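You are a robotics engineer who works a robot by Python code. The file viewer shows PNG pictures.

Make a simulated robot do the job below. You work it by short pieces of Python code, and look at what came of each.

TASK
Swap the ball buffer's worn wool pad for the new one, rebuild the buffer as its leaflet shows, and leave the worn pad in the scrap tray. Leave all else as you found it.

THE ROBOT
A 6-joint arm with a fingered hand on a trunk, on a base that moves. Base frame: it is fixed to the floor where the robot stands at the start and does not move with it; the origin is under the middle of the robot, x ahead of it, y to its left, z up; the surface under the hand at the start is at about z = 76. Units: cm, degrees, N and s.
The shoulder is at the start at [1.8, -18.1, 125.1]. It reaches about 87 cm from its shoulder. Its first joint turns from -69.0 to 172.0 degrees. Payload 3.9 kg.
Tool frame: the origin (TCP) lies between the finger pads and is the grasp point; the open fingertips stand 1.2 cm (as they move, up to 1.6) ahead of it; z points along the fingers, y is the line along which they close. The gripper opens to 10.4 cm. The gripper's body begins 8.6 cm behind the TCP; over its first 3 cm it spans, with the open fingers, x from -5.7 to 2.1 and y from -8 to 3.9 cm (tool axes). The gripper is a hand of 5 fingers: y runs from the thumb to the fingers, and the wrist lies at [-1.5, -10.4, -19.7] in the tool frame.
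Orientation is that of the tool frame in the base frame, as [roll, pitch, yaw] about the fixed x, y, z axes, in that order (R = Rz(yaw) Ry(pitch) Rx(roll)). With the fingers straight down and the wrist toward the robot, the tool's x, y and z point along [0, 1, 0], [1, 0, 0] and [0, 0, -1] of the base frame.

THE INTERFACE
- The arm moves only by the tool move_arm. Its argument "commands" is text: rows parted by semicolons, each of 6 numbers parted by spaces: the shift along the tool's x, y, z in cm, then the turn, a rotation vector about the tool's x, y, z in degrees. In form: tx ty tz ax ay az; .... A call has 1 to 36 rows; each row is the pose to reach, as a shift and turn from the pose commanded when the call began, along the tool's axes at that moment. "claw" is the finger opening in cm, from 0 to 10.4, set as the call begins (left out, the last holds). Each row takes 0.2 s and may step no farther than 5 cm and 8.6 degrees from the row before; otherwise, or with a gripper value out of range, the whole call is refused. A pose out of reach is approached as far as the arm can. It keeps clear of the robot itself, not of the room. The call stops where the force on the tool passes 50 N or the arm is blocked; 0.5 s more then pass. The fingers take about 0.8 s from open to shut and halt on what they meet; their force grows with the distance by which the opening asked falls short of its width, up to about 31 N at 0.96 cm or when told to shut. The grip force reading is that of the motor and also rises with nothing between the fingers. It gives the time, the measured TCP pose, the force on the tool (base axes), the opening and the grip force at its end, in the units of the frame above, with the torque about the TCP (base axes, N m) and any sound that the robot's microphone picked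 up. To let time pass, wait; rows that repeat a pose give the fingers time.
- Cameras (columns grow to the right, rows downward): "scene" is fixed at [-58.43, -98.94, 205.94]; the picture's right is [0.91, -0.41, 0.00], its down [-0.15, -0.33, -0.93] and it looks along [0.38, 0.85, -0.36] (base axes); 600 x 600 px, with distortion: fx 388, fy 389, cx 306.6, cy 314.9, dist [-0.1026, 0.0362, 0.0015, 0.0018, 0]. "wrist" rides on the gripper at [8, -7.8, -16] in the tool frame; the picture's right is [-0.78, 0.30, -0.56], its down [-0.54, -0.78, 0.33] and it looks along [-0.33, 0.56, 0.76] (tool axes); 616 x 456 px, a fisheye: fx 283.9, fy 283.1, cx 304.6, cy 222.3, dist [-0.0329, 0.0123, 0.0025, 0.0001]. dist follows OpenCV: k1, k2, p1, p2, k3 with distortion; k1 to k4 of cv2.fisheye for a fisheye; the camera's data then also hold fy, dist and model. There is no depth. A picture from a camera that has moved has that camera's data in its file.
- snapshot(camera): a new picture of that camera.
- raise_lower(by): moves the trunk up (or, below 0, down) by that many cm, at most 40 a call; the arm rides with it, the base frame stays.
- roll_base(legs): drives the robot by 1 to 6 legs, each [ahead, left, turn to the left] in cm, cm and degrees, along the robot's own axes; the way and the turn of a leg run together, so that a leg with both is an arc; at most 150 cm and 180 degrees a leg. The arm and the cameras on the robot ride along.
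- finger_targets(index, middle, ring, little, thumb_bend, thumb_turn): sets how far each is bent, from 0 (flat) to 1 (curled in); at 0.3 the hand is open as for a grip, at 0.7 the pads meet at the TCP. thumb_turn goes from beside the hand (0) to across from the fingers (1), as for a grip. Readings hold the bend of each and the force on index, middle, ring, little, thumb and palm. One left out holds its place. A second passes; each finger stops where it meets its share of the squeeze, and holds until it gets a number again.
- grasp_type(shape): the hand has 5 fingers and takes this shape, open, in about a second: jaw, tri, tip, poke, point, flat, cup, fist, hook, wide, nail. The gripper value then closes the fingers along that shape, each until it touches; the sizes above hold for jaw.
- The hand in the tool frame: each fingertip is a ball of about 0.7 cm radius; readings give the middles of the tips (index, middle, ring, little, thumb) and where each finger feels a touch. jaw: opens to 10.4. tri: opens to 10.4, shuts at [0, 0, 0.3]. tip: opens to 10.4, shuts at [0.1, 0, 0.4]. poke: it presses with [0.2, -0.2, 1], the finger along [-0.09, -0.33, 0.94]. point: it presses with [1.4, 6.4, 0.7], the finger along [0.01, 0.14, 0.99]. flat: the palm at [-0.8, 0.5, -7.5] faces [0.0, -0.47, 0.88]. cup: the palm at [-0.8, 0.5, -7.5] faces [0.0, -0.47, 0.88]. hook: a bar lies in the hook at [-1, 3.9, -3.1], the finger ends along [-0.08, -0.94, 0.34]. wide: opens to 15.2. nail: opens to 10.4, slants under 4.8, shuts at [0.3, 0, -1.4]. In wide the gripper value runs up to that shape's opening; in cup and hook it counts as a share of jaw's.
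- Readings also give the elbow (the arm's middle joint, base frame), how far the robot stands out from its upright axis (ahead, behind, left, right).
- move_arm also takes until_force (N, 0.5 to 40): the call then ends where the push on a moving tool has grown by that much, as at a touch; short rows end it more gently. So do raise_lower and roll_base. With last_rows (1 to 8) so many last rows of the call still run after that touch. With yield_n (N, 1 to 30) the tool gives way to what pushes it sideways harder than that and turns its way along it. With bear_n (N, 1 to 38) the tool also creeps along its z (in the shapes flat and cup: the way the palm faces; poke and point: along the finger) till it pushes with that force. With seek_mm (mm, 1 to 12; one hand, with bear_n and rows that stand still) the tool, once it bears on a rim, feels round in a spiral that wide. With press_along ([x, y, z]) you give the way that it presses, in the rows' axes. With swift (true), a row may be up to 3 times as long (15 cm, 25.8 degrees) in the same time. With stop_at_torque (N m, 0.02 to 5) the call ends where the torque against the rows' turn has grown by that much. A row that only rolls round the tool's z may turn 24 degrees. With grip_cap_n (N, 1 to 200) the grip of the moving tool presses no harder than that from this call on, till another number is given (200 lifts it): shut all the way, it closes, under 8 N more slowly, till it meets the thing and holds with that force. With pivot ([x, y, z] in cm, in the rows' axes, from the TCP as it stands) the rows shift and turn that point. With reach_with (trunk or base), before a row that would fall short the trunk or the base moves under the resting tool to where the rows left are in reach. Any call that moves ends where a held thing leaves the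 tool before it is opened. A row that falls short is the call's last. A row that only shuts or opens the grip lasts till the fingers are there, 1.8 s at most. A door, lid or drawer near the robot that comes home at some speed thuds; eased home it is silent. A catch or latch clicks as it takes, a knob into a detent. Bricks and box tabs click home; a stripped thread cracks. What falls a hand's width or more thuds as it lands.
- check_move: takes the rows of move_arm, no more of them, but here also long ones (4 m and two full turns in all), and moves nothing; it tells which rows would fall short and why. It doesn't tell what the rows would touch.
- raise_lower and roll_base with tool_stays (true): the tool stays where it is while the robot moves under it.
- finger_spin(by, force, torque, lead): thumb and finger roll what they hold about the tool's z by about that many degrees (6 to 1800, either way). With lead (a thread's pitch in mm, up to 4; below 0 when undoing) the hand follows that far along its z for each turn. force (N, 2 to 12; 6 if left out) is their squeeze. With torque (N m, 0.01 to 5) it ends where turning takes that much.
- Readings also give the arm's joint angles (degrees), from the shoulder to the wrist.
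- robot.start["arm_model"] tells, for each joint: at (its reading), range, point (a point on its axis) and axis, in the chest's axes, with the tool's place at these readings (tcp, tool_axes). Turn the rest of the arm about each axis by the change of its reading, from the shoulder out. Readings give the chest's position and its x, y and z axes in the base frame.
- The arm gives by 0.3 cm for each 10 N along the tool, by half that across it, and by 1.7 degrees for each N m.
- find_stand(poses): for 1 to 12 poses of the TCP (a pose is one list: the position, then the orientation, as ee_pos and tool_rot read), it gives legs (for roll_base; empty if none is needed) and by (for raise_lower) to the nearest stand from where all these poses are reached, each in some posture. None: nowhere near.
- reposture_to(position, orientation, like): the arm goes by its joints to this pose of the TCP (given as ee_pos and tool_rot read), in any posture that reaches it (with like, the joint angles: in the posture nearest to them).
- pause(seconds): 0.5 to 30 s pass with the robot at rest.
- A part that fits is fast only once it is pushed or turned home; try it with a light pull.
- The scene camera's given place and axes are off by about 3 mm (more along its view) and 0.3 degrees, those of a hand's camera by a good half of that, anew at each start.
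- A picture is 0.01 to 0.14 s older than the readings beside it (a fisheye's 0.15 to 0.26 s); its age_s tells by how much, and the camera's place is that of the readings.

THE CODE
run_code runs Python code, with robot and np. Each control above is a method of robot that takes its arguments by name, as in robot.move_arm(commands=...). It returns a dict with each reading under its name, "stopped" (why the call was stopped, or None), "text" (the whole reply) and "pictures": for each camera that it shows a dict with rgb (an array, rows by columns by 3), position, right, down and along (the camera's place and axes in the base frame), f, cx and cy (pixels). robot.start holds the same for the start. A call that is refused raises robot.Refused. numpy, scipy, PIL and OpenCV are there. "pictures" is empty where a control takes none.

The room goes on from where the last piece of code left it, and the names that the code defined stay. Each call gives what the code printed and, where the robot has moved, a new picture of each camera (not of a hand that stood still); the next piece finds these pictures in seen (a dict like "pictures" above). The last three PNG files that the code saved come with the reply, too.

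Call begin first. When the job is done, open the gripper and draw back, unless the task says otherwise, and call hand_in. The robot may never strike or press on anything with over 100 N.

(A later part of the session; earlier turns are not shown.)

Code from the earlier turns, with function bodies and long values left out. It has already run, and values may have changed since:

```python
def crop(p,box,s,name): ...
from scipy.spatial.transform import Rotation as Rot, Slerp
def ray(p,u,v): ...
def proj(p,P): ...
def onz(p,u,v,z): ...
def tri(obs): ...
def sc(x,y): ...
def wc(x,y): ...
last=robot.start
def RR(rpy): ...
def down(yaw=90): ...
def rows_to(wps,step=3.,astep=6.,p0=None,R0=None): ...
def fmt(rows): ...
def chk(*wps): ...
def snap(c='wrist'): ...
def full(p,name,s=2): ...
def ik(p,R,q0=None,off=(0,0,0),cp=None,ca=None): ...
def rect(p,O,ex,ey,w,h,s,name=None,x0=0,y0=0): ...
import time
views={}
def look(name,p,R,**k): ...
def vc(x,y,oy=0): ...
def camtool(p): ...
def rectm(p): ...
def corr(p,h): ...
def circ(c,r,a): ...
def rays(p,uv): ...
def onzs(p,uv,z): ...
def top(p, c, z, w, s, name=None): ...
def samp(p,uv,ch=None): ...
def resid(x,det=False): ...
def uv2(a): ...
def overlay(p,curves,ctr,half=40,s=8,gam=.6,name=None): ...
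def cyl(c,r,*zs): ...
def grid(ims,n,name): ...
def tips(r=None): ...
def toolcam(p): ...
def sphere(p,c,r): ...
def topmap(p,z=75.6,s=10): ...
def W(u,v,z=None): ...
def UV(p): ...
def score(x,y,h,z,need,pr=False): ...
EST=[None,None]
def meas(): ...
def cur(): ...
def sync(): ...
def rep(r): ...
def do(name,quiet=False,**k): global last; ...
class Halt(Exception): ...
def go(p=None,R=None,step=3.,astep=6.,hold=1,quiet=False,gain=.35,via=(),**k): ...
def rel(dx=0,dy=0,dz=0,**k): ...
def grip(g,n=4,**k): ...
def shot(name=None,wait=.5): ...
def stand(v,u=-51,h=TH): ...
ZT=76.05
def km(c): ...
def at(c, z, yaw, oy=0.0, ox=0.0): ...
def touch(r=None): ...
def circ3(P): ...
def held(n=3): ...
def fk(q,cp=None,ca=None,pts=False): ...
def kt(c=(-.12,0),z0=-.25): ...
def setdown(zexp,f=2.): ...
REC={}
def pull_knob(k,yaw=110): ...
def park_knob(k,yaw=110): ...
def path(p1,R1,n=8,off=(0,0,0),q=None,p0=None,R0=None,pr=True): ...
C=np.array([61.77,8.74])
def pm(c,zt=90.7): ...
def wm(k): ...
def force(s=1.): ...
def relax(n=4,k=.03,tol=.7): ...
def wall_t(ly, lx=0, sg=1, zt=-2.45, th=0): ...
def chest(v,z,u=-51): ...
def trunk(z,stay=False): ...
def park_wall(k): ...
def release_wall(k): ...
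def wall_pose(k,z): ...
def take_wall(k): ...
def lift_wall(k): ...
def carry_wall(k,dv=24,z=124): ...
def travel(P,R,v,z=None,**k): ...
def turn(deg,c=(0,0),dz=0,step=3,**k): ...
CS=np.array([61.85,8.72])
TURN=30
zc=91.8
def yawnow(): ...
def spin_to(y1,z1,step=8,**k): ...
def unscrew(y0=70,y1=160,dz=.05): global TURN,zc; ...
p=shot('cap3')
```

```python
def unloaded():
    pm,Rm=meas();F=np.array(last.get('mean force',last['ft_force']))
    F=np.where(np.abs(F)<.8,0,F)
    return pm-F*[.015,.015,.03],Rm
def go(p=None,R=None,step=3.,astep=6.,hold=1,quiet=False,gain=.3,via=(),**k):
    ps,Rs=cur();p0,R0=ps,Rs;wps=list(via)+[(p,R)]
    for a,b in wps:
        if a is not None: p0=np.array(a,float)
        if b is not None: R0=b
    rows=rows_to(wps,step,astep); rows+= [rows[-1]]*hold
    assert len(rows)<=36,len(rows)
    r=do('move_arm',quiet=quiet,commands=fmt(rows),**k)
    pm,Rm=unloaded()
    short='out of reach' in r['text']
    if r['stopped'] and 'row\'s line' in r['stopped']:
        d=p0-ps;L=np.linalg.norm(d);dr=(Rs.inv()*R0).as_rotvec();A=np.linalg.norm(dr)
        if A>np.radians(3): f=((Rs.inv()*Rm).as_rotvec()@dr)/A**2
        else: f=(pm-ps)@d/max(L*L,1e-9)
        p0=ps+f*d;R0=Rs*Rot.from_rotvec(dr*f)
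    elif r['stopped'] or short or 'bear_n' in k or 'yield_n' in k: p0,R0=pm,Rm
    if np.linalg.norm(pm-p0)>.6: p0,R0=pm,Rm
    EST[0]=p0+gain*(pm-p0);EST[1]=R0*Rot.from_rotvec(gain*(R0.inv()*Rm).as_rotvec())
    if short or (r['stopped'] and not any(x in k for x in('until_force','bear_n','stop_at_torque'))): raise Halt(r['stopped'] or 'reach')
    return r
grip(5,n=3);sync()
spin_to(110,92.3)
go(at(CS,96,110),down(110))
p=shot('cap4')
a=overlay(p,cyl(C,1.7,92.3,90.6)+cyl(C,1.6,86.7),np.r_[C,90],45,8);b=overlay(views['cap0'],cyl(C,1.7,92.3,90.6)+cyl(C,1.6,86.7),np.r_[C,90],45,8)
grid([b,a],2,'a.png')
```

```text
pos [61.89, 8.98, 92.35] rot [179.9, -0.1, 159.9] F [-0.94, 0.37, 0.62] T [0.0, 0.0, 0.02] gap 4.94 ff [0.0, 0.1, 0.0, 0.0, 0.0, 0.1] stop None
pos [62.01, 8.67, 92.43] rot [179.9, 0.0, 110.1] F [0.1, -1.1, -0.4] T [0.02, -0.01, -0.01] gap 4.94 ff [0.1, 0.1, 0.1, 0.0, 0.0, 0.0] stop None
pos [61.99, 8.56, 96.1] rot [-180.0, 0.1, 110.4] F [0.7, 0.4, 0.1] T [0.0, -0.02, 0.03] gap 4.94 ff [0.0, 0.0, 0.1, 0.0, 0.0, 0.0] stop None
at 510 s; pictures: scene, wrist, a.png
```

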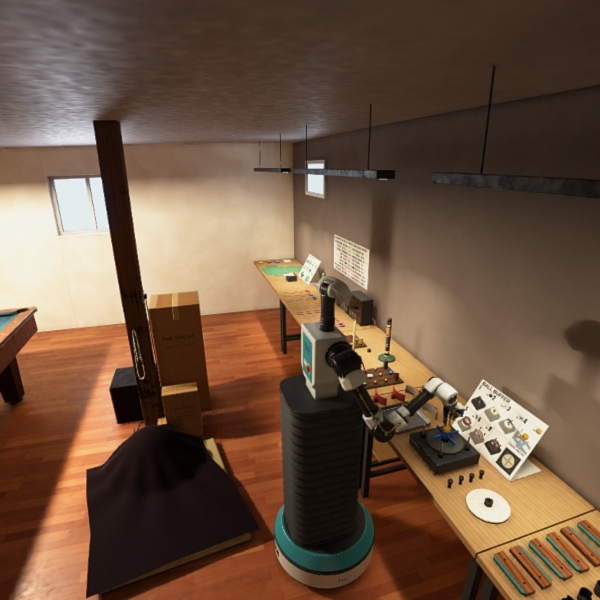

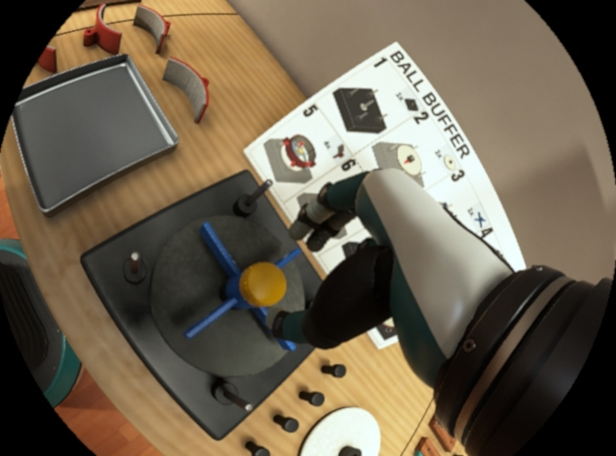

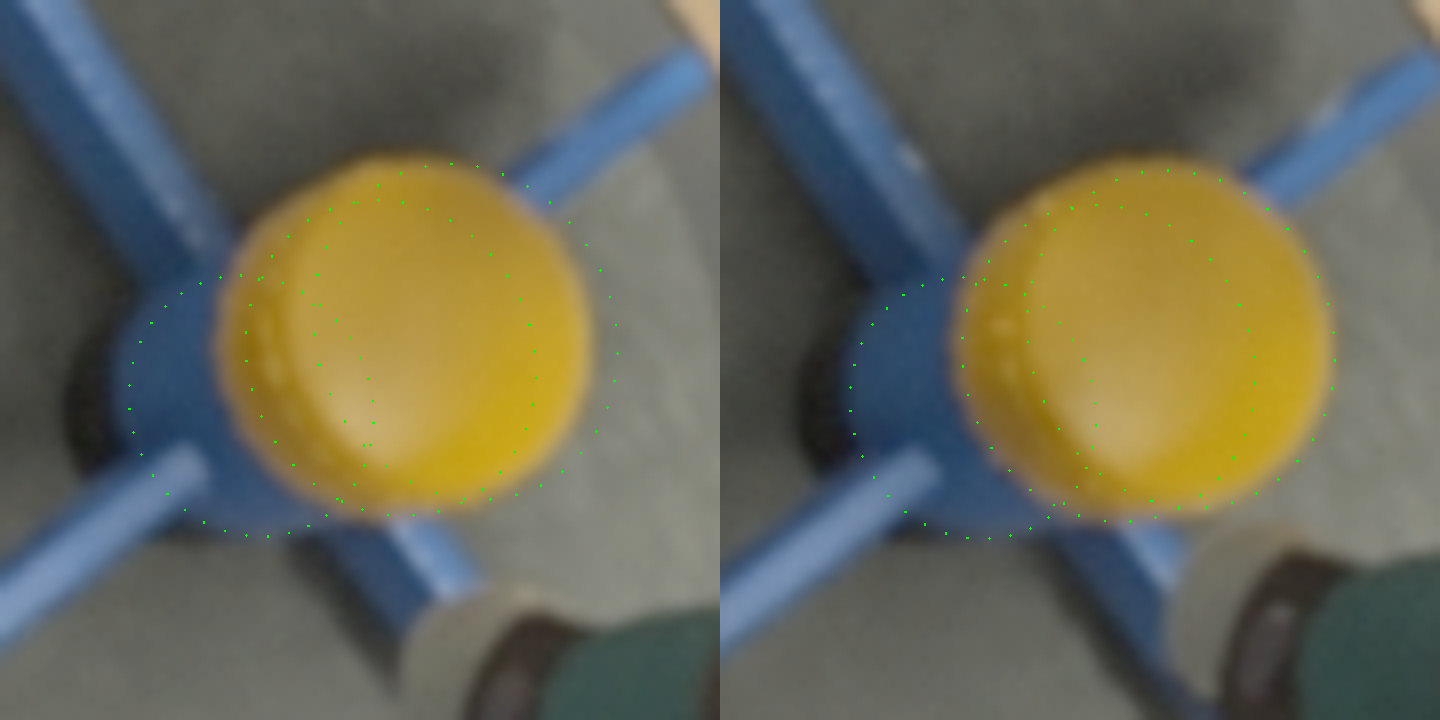

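```python
CS=np.array([61.82,8.76]);zc=92.1
go(at(CS,zc,110),down(110),step=1.5,quiet=True)
def unscrew(y0=68,y1=158,dz=.05):
    global TURN,zc
    grip(5,n=3,quiet=True)
    spin_to(y0,zc,quiet=True)
    grip(0,n=5,grip_cap_n=9,quiet=True);F0=force(.5)
    r=spin_to(y1,zc+dz,step=6,stop_at_torque=.3,quiet=True);zc+=dz;TURN+=y1-y0
    F1=force(.5);T=last['ft_torque'];t=touch();p1=last['ee_pos']
    r=rel(dz=.5,step=.1,until_force=4,hold=0,quiet=True,gain=.1);F2=force(.5)
    print('turn',TURN,'F0',F0,'F1',F1,'T',T,p1,'pull',F2,last['ee_pos'],'stopped',bool(r['stopped']))
    return bool(r['stopped']) or F2[2]<-1.5
for i in range(5):
    if not unscrew(): print('free');break
```

```text
>> stopped in row 5: the force on the tool changed by as much as was asked; the commanded pose now lies on the row's line, as far along as the tool got
turn 750 F0 [ 1.04 -1.29 -0.36] F1 [3.23 1.6  0.05] T [0.01, -0.04, 0.0] [61.96, 8.77, 92.22] pull [ 3.86  0.68 -0.17] [62.0, 8.91, 92.21] stopped True
   >> stopped in row 4: the force on the tool changed by as much as was asked; the commanded pose now lies on the row's line, as far along as the tool got
turn 840 F0 [-0.64 -0.38 -0.03] F1 [-0.73  1.72  0.09] T [0.04, 0.0, -0.02] [61.85, 8.82, 92.1] pull [ 0.3   0.49 -0.16] [61.95, 8.85, 91.97] stopped True
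   >> stopped in row 5: the force on the tool changed by as much as was asked; the commanded pose now lies on the row's line, as far along as the tool got
turn 930 F0 [2.08 0.41 0.64] F1 [2.13 1.37 2.06] T [0.06, 0.01, -0.05] [61.86, 8.78, 92.51] pull [ 0.45  0.88 -0.89] [61.75, 8.77, 92.57] stopped True
   >> stopped in row 5: the force on the tool changed by as much as was asked; the commanded pose now lies on the row's line, as far along as the tool got
turn 1020 F0 [ 0.46 -0.1   0.01] F1 [-0.34 -0.04  0.32] T [-0.02, 0.01, -0.05] [61.76, 8.81, 92.3] pull [-1.06  0.05 -1.85] [61.8, 8.71, 92.3] stopped True
   >> stopped in row 4: the force on the tool changed by as much as was asked; the commanded pose now lies on the row's line, as far along as the tool got
turn 1110 F0 [ 0.48 -0.77  0.06] F1 [-0.73  0.38  0.14] T [0.0, 0.0, -0.03] [61.79, 8.79, 92.33] pull [ 0.55  0.54 -1.93] [61.77, 8.79, 92.36] stopped True
at 576 s; pictures: scene, wrist
```

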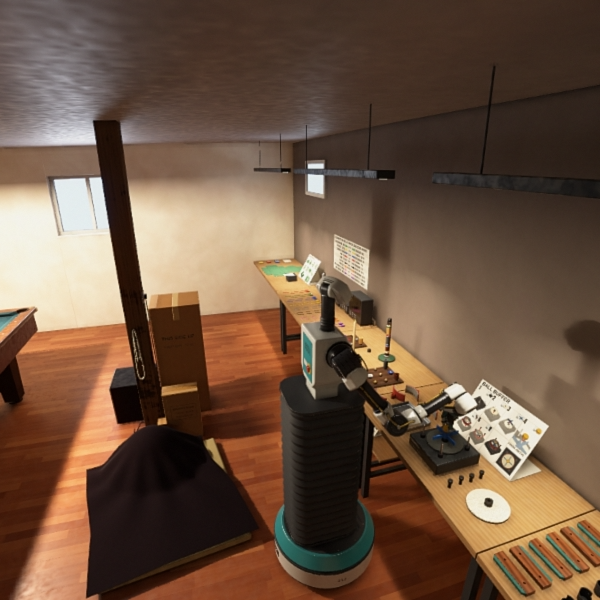

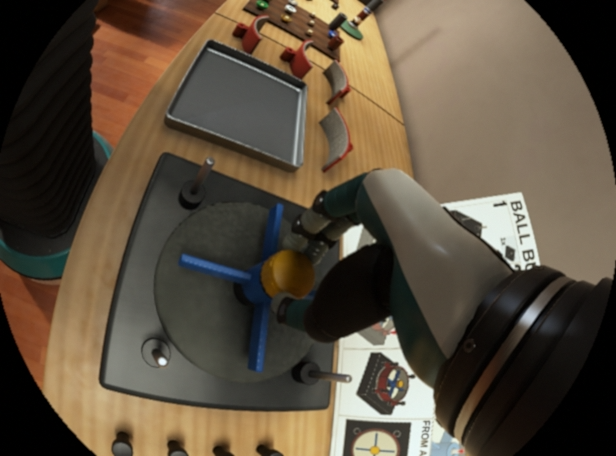

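```python
grip(5,n=3,quiet=True)
spin_to(115,zc,quiet=True)
go(at(CS,96,110),down(115),quiet=True)
go((52,-5,95),down(115),step=2,quiet=True)
go((51,-6,88),down(115),step=2,quiet=True)
p=shot('cap5')
m=cyl(C,1.7,92.2,90.5)+cyl(C,1.6,86.7)
a=overlay(p,m,np.r_[C,90],45,8);b=overlay(views['pkNL'],m,np.r_[C,90],45,8)
grid([b,a],2,'a.png')
```

```text
at 585 s; pictures: scene, wrist, a.png
```

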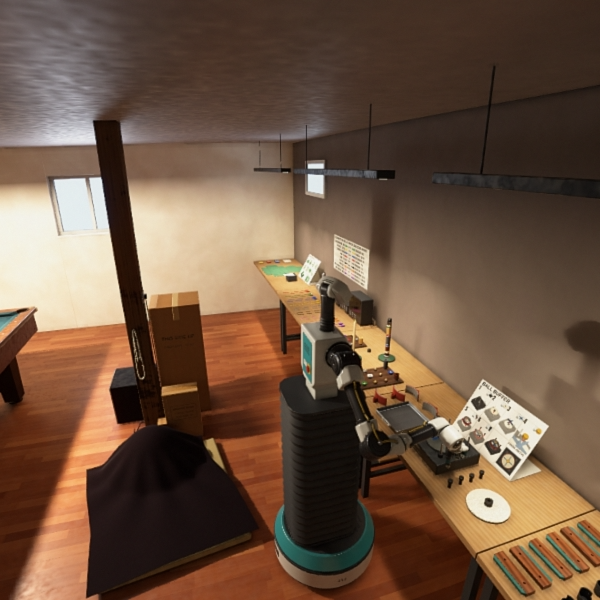

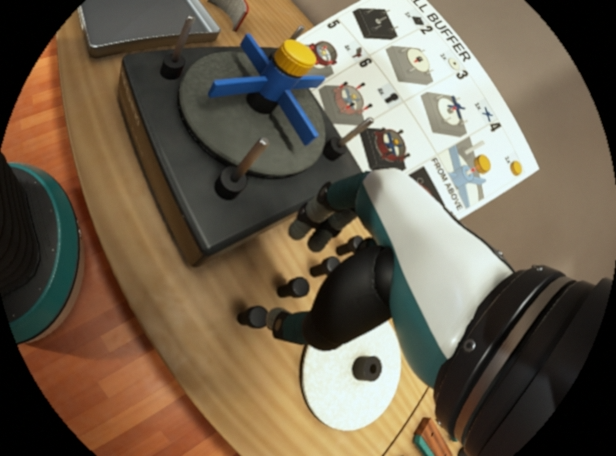

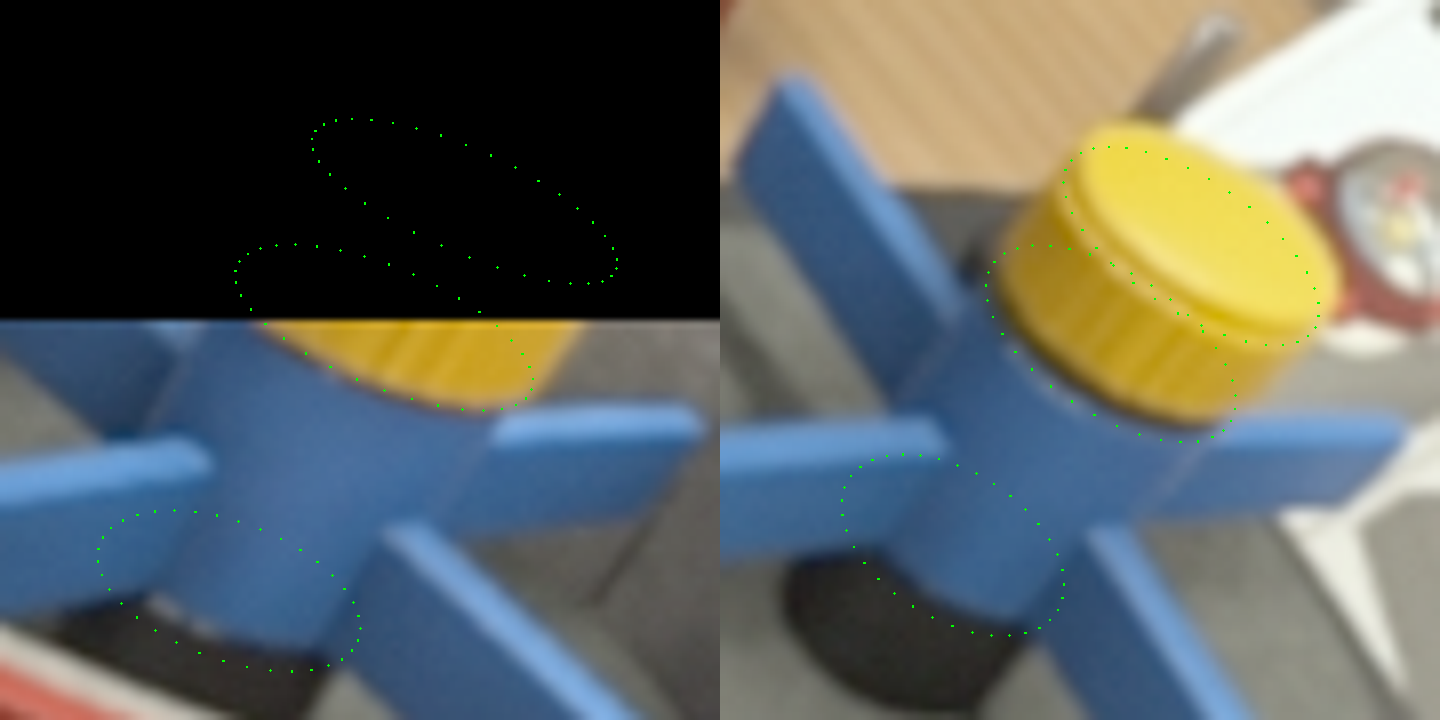

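```python
go((52,-5,96),down(115),step=2,quiet=True)
go(at(CS,96,110),down(110),step=2,quiet=True)
zc=92.2
go(at(CS,zc,110),down(110),step=1.5,quiet=True)
t0=time.time()
for i in range(6):
    if not unscrew(dz=.031): print('free');break
print(time.time()-t0)
```

```text
>> stopped in row 4: the force on the tool changed by as much as was asked; the commanded pose now lies on the row's line, as far along as the tool got
turn 1200 F0 [ 1.4  -1.29 -0.19] F1 [-1.83  1.    0.03] T [0.02, -0.03, -0.02] [61.73, 8.72, 92.24] pull [-1.85  0.38  0.02] [61.84, 8.82, 92.28] stopped True
   >> stopped in row 4: the force on the tool changed by as much as was asked; the commanded pose now lies on the row's line, as far along as the tool got
turn 1290 F0 [ 0.52 -0.25  0.06] F1 [-0.85  0.9   0.07] T [0.07, -0.04, -0.02] [61.77, 8.79, 92.25] pull [-1.29  0.97  0.05] [61.76, 8.78, 92.25] stopped True
   >> stopped in row 5: the force on the tool changed by as much as was asked; the commanded pose now lies on the row's line, as far along as the tool got
turn 1380 F0 [0.51 0.87 0.19] F1 [-1.13  3.62  0.31] T [0.04, -0.01, -0.07] [61.84, 8.89, 92.32] pull [-1.25  2.02 -0.3 ] [61.85, 8.91, 92.33] stopped True
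turn 1470 F0 [ 0.02  1.24 -0.24] F1 [-0.28  0.72  0.04] T [0.02, 0.03, -0.01] [61.82, 8.69, 92.31] pull [-0.49  1.36 -0.87] [61.76, 8.68, 92.82] stopped False
free
43.69765615463257
at 641 s; pictures: scene, wrist
```

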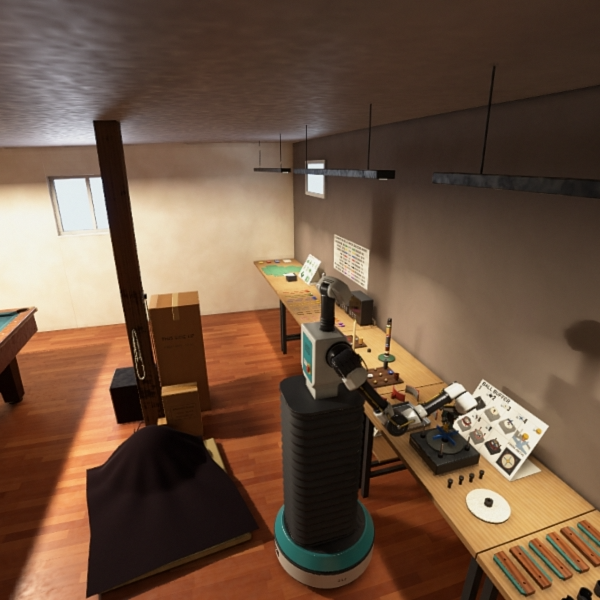

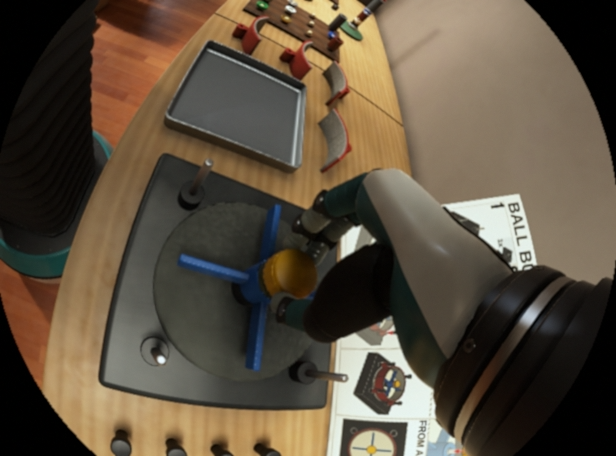

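```python
r=rel(dz=3.2,step=.4,until_force=4);assert not r['stopped']
held(2)
spin_to(110,97,quiet=True)
p=shot('cap6');overlay(p,cyl(C,1.6,90.5,86.9)+cyl(C,.4,91.7),np.r_[C,92],50,8,name='a.png')
CAPP=W(-12.5,-27)
cp,ca=chest(5,128)
print([ik(at(CAPP,z,100),down(100),cp=cp,ca=ca) for z in (77.4,90)])
```

```text
pos [61.93, 8.57, 96.05] rot [-179.7, 0.4, 158.0] F [0.6, 0.2, -0.1] T [0.01, 0.01, -0.03] gap 2.73 ff [5.1, 4.2, 0.0, 0.0, 8.2, 0.1] stop None
held: c [0.17 0.  ] r 1.67 z [0.39 0.28 0.18] world [61.77  8.65 95.73] F [-0.23  0.14 -0.12] ff [5.2, 4.3, 0.1, 0.1, 8.2, 0.0]
[(array([-13.16,  28.23,   0.  , 107.72,  34.09, -56.  , -10.76]), np.float64(9.393621520538915e-14)), (array([-16.27,  49.04,   0.  , 126.41,  40.66, -61.97,  10.97]), np.float64(6.404427480140327e-11))]
at 647 s; pictures: scene, wrist, a.png
```

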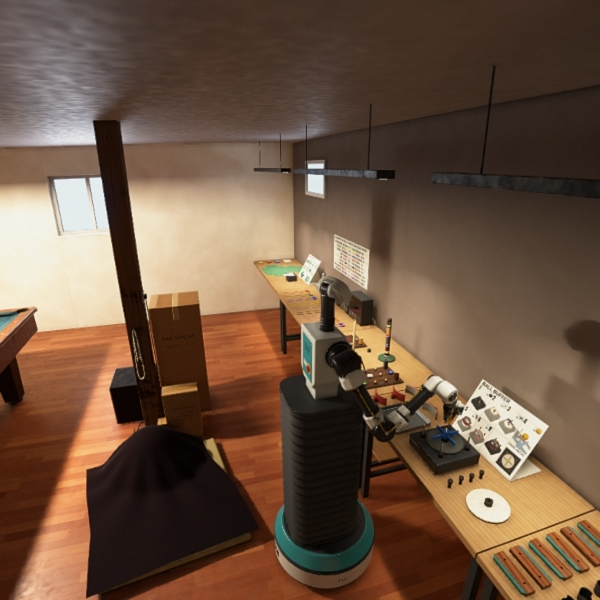

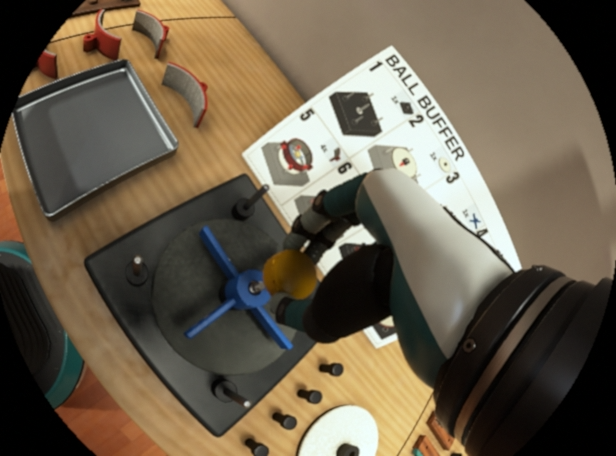

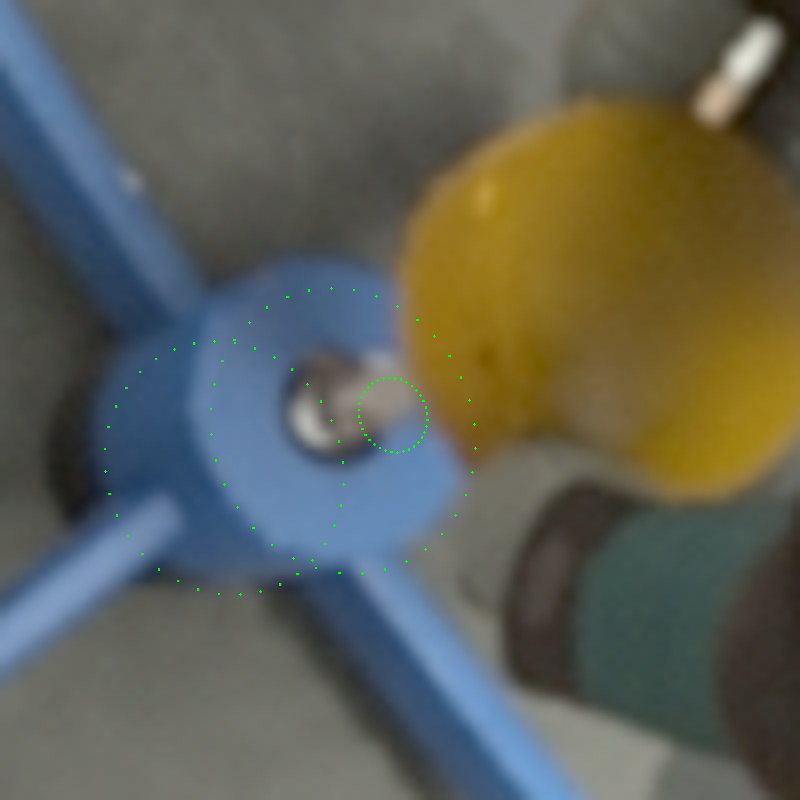

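```python
stand(-1)
go(at(W(-8,-27),88,100),down(100),step=2,quiet=True)
go(at(CAPP,80,100),down(100),step=1.5,until_force=4);assert not last['stopped']
setdown(77.35,2.5)
c,w=held(2);REC['cap']=dict(park=w[:2],tcp=meas()[0])
assert abs(last['ee_pos'][2]-77.35)<.4
grip(0,n=2,grip_cap_n=3,quiet=True);grip(5.2,n=3,quiet=True)
rel(dz=5,step=1,quiet=True)
p=shot('cap7');overlay(p,cyl(w,1.7,ZT,ZT+1.7),np.r_[w[:2],77],50,8,name='a.png');
```

```text
base [10.69, 14.17, -7.1] tcp [58.62, -16.73, 97.0] None
pos [46.03, -16.62, 79.82] rot [-179.9, 0.0, 99.8] F [0.2, -1.5, 0.2] T [-0.01, -0.01, 0.02] gap 2.71 ff [4.6, 4.1, 0.0, 0.1, 7.8, 0.0] stop None
   >> stopped in row 9: the force on the tool changed by as much as was asked; the commanded pose now lies on the row's line, as far along as the tool got
pos [45.98, -16.64, 77.53] rot [180.0, 0.0, 99.8] F [0.0, 0.06, 0.85] T [-0.02, 0.0, 0.0] gap 2.63 ff [4.9, 4.1, 0.0, 0.0, 7.9, 0.1] stop None
held: c [-0.11 -0.09] r 1.70 z [0.4  0.32 0.21] world [ 45.9  -16.76  77.22] F [-0.1   0.27  0.74] ff [4.9, 4.3, 0.0, 0.0, 7.9, 0.0]
at 667 s; pictures: scene, wrist, a.png
```

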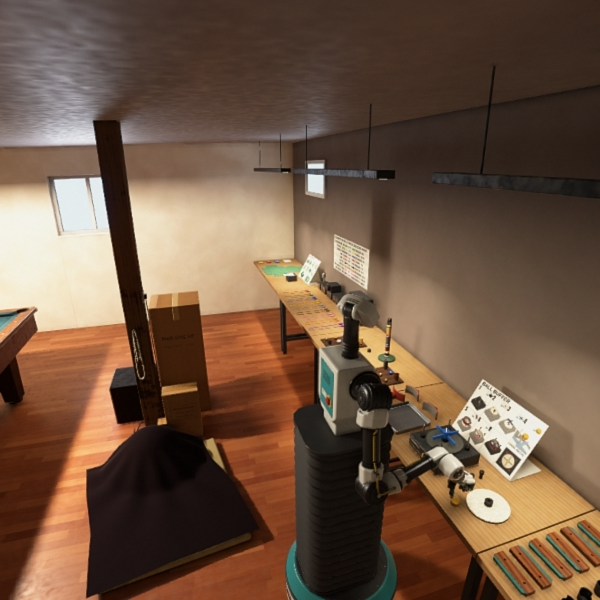

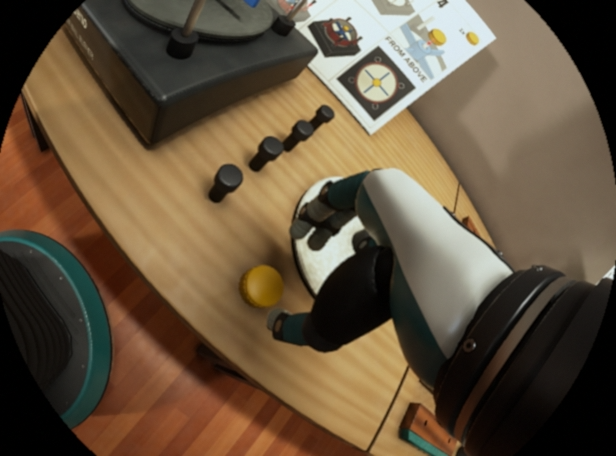

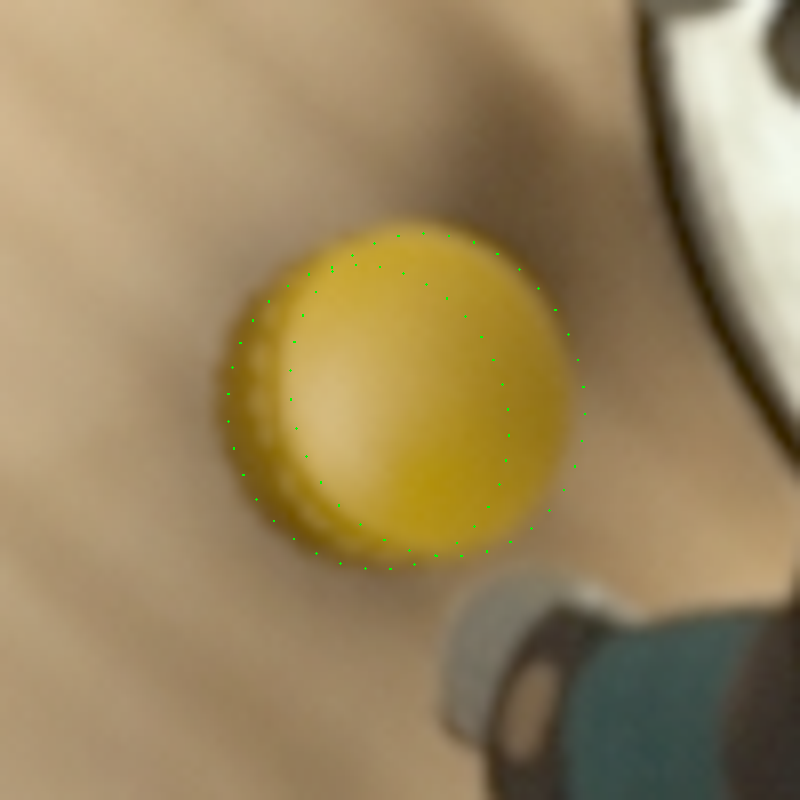

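```python
go(W(-6,-27,96),down(110),step=2,quiet=True)
travel(at(CS,96,127.8),down(127.8),24,claw=5.2)
go(at(CS,94,127.8),down(127.8),quiet=True)
r=go(at(CS,90.2,127.8),down(127.8),step=.6,until_force=4);assert not r['stopped']
grip(0,n=6,grip_cap_n=12,quiet=True)
c,w=held(3);REC['cross']=dict(post=w[:2])
p=shot('x1');crop(p,(160,180,360,380),4,'a.png')
```

```text
base [14.31, 38.6, -7.1] tcp [62.25, 9.0, 95.96] None
pos [61.85, 8.9, 90.26] rot [179.9, -0.2, 127.6] F [-0.4, 0.0, 0.0] T [0.0, 0.01, 0.01] gap 5.17 ff [0.0, 0.1, 0.0, 0.0, 0.0, 0.0] stop None
held: c [-0.22 -0.16] r 1.66 z [0.45 0.43 0.28] world [61.87  8.51 90.03] F [0.21 1.01 0.67] ff [3.9, 4.6, 0.0, 0.0, 7.2, 0.1]
at 681 s; pictures: scene, wrist, a.png
```

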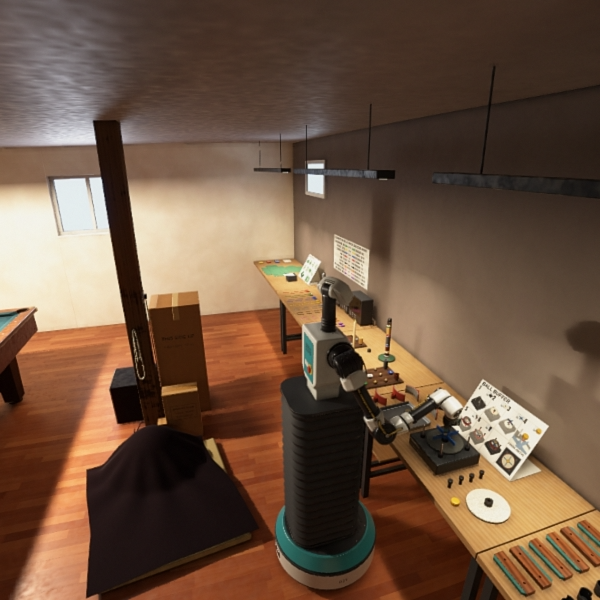

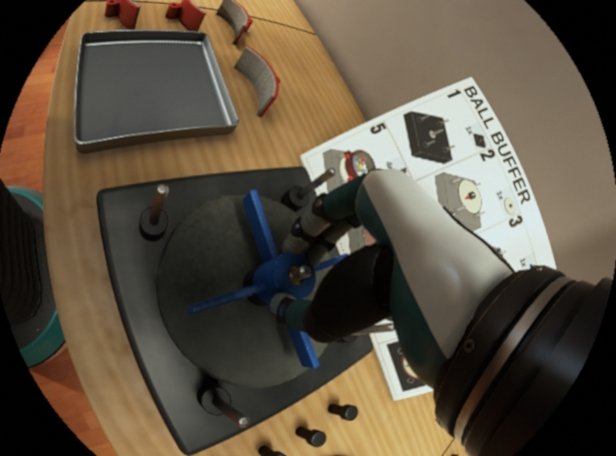

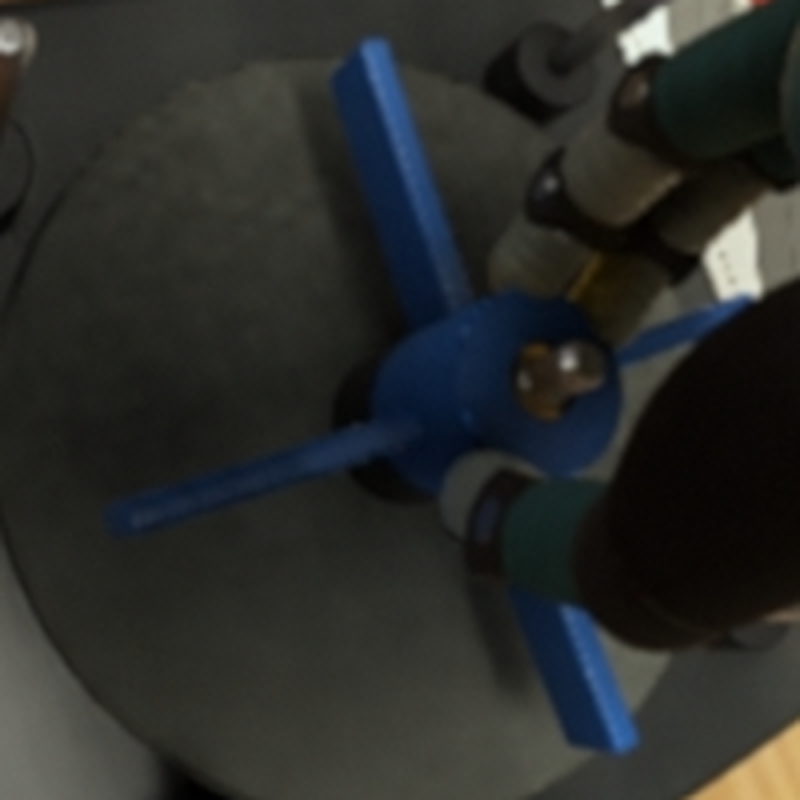

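```python
r=rel(dz=6,step=.35,until_force=5);assert not r['stopped']
held(2)
rel(dz=2,quiet=True)
p=shot('x2');crop(p,(140,170,380,390),4,'a.png')
```

```text
pos [61.84, 8.88, 96.15] rot [179.9, -0.2, 127.6] F [0.1, -0.4, 0.4] T [0.04, 0.02, 0.01] gap 2.33 ff [4.7, 6.6, 0.1, 0.0, 10.3, 0.0] stop None
held: c [-0.1  -0.14] r 1.64 z [0.37 0.38 0.33] world [61.78  8.7  95.78] F [-0.19  0.17 -0.41] ff [5.3, 5.9, 0.0, 0.1, 9.8, 0.0]
at 687 s; pictures: scene, wrist, a.png
```

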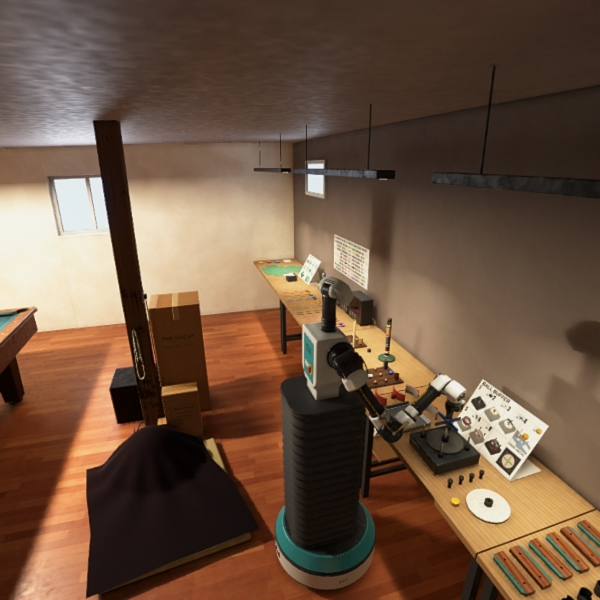

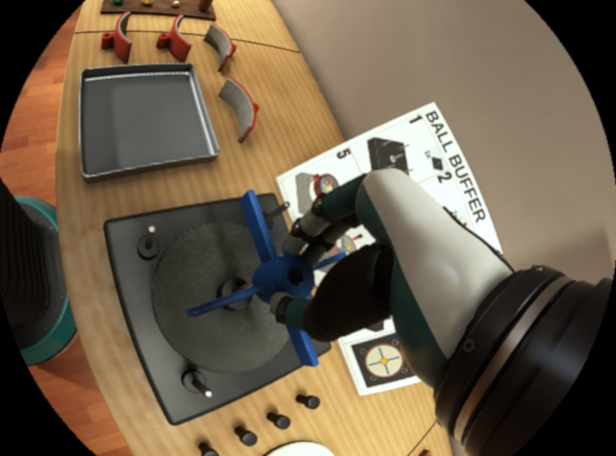

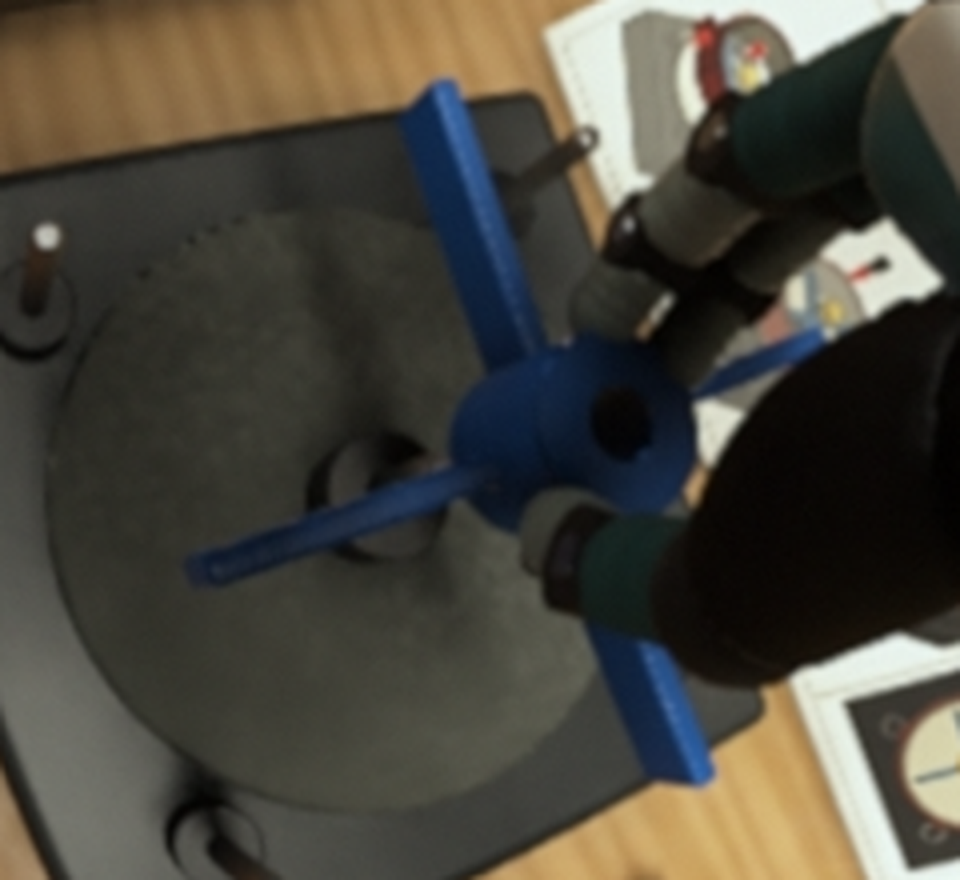

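```python
XP=W(16.5,-37.5)
cp,ca=chest(-12,122)
print([ik(at(XP,z,85),down(85),cp=cp,ca=ca) for z in (79.4,88)])
go(at(CS,98,85),down(85),astep=4,quiet=True)
stand(-12)
trunk(122);print(last['ee_pos'])
go(at(XP,88,85),down(85),step=2,quiet=True)
p=shot('x3')
go(at(XP,81.5,85),down(85),step=1.5,until_force=4);assert not last['stopped']
setdown(79.4,2.5)
c,w=held(2);REC['cross'].update(park=w[:2],tcp=meas()[0])
```

```text
[(array([ 44.99,   3.55,   0.  ,  47.9 ,   6.02, -56.07,  -5.52]), np.float64(4.4374947335446714e-14)), (array([ 46.46,   3.96,   0.  ,  61.29,   5.69, -70.87,  -4.17]), np.float64(4.081716641650795e-12))]
base [9.41, 3.18, -7.0] tcp [57.09, -26.62, 97.97] None
[57.13, -26.74, 89.18]
pos [73.68, -30.56, 81.59] rot [-180.0, 0.0, 85.0] F [-0.6, 0.1, -1.0] T [-0.02, 0.04, 0.01] gap 2.45 ff [3.4, 5.4, 0.0, 0.0, 7.6, 0.0] stop None
   >> stopped in row 8: the force on the tool changed by as much as was asked; the commanded pose now lies on the row's line, as far along as the tool got
pos [73.59, -30.61, 79.4] rot [179.9, 0.0, 84.8] F [0.4, 0.31, 0.69] T [0.01, -0.01, -0.03] gap 2.54 ff [3.4, 5.4, 0.0, 0.0, 7.7, 0.0] stop None
held: c [-0.15 -0.24] r 1.61 z [0.4  0.38 0.29] world [ 73.34 -30.75  79.05] F [-0.33 -0.08  0.55] ff [3.1, 5.7, 0.1, 0.1, 7.8, 0.0]
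at 707 s; pictures: scene, wrist
```

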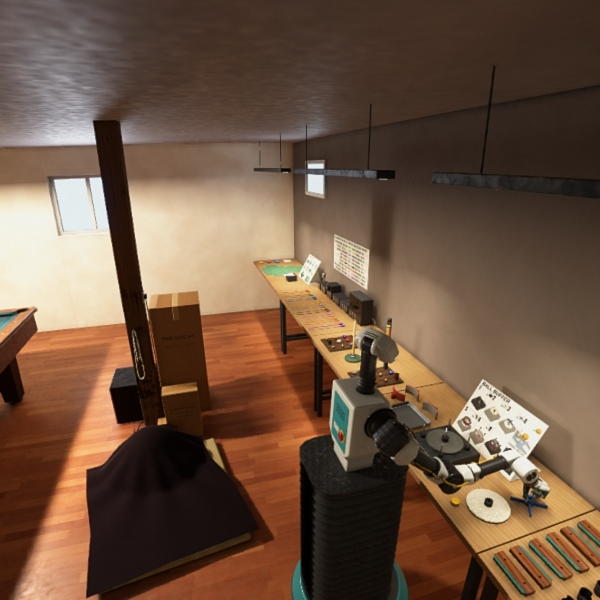

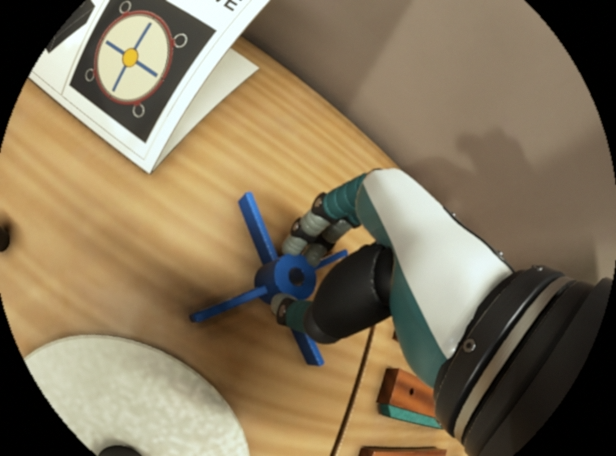

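```python
grip(0,n=2,grip_cap_n=3,quiet=True);grip(5,n=3,quiet=True)
rel(dz=5,step=1,quiet=True)
p=shot('x4')
go(W(0,-36,88),down(100),step=2,quiet=True)
trunk(131)
stand(24)
go(at(CS,96,100),down(100),quiet=True)
p=shot('wp0');overlay(p,cyl(C,1.6,86.9,84.7)+cyl(C,.55,90.4)+cyl(C,.35,91.6),np.r_[C,89],45,8,name='a.png')
r=go(at(CS,86.4,100),down(100),step=.5,until_force=3);assert not r['stopped']
grip(0,n=6,grip_cap_n=16,quiet=True)
c,w=held(3);REC['wp']=dict(post=w[:2])
p=shot('wp1');crop(p,(160,180,360,380),4,'b.png')
```

```text
base [14.85, 39.56, -7.2] tcp [62.06, 9.33, 97.44] None
pos [61.95, 8.95, 86.47] rot [179.9, 0.1, 99.9] F [0.0, -0.5, 0.0] T [-0.02, -0.01, 0.0] gap 4.97 ff [0.0, 0.1, 0.1, 0.1, 0.0, 0.0] stop None
held: c [-0.08 -0.06] r 1.65 z [0.4 0.3 0.3] world [61.91  8.86 86.15] F [-0.54 -0.05  0.08] ff [8.6, 6.7, 0.1, 0.1, 15.3, 0.0]
at 730 s; pictures: scene, wrist, a.png, b.png
```

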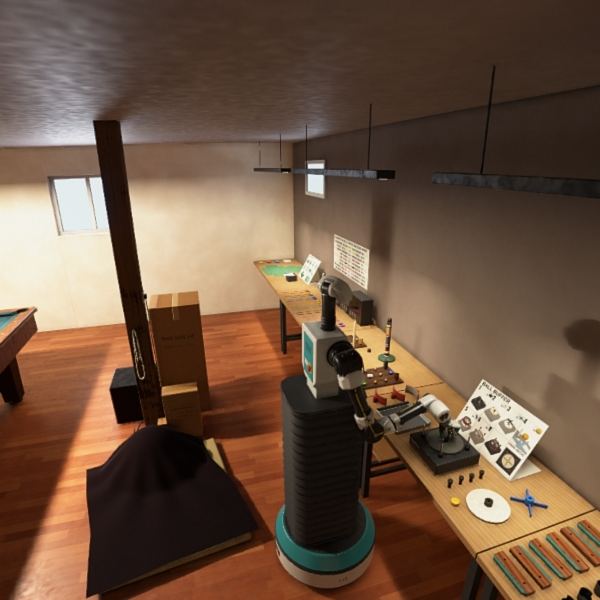

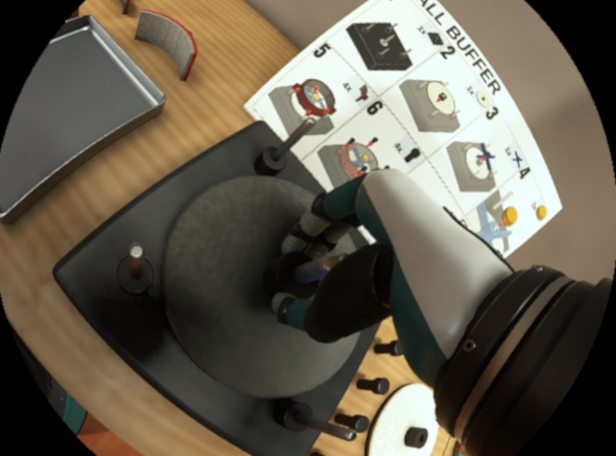

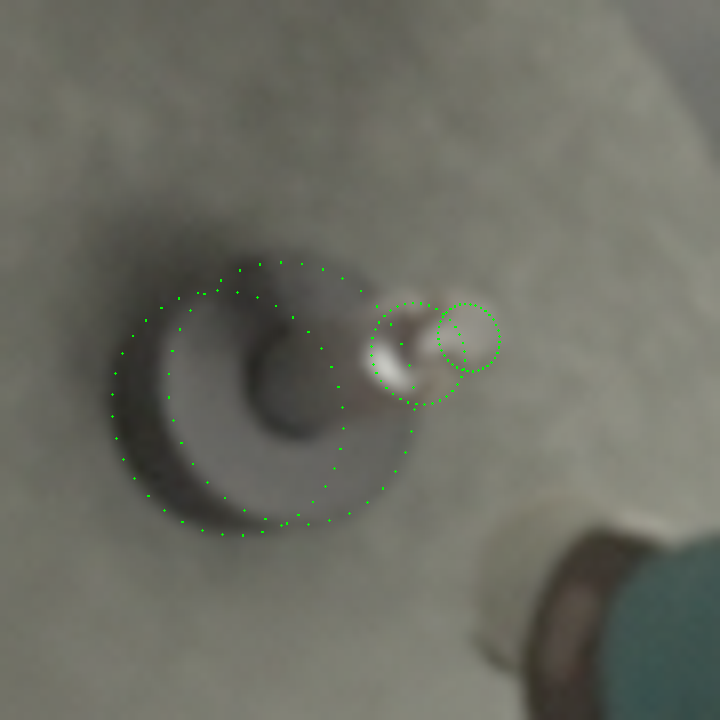

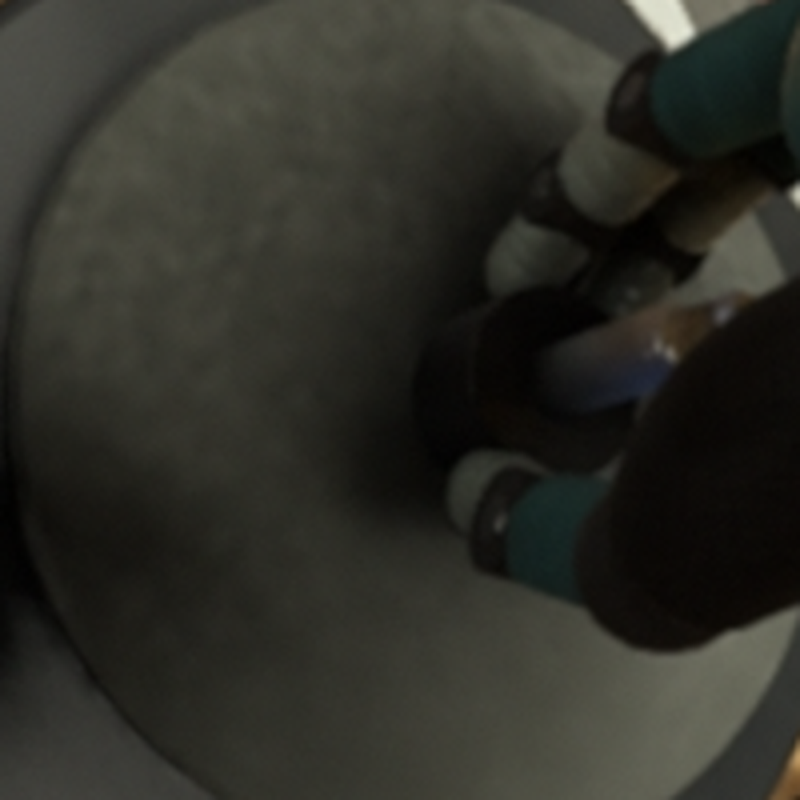

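```python
r=rel(dz=5,step=.35,until_force=6);assert not r['stopped']
c,w1=held(1)
r=rel(dz=6.5,step=.4,until_force=6);assert not r['stopped']
held(2)
p=shot('wp2')
```

```text
pos [61.9, 8.88, 91.43] rot [179.8, 0.2, 99.9] F [0.2, 0.0, -1.5] T [-0.01, 0.0, 0.01] gap 2.14 ff [9.2, 6.5, 0.1, 0.1, 14.9, 0.1] stop None
held: c [-0.05 -0.08] r 1.58 z [0.42 0.43 0.32] world [61.84  8.84 91.04] F [ 0.    0.19 -1.81] ff [9.2, 6.4, 0.0, 0.0, 14.8, 0.0]
pos [61.99, 8.98, 98.0] rot [179.8, 0.2, 99.9] F [0.1, -0.6, -2.2] T [-0.04, 0.02, 0.01] gap 2.18 ff [9.8, 6.6, 0.0, 0.0, 15.2, 0.1] stop None
held: c [-0.03 -0.1 ] r 1.59 z [0.41 0.42 0.32] world [61.88  8.93 97.57] F [ 0.07 -0.1  -1.6 ] ff [9.8, 6.6, 0.0, 0.0, 15.2, 0.0]
at 740 s; pictures: scene, wrist
```

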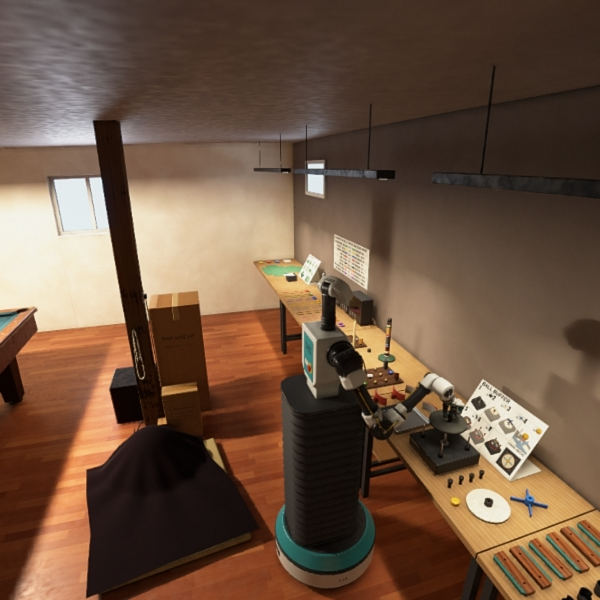

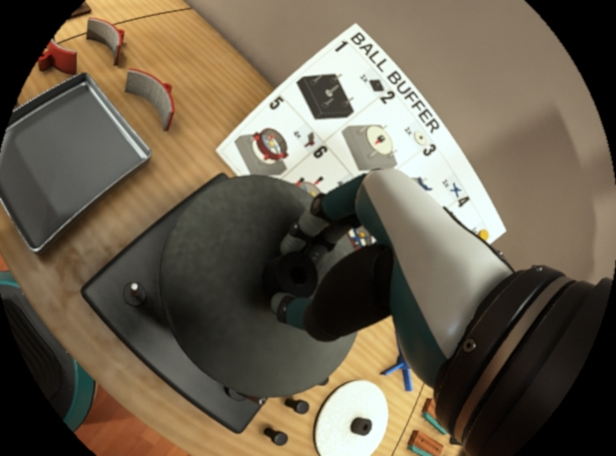

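```python
TRAY=W(-3.7,31.7)
stand(56)
go(at(TRAY,86,100),down(100),step=2,quiet=True)
p=shot('wp3')
overlay(p,cyl(TRAY,8.5,76.3)+cyl(TRAY,10.7,78.4),(260,228),228,2,name='a.png');
overlay(views['wp2'],cyl(TRAY,8.5,76.3)+cyl(TRAY,10.7,78.4),(100,150),110,4,name='b.png');
```

```text
base [18.17, 70.45, -6.8] tcp [65.4, 39.87, 97.99] None
at 746 s; pictures: scene, wrist, a.png, b.png
```

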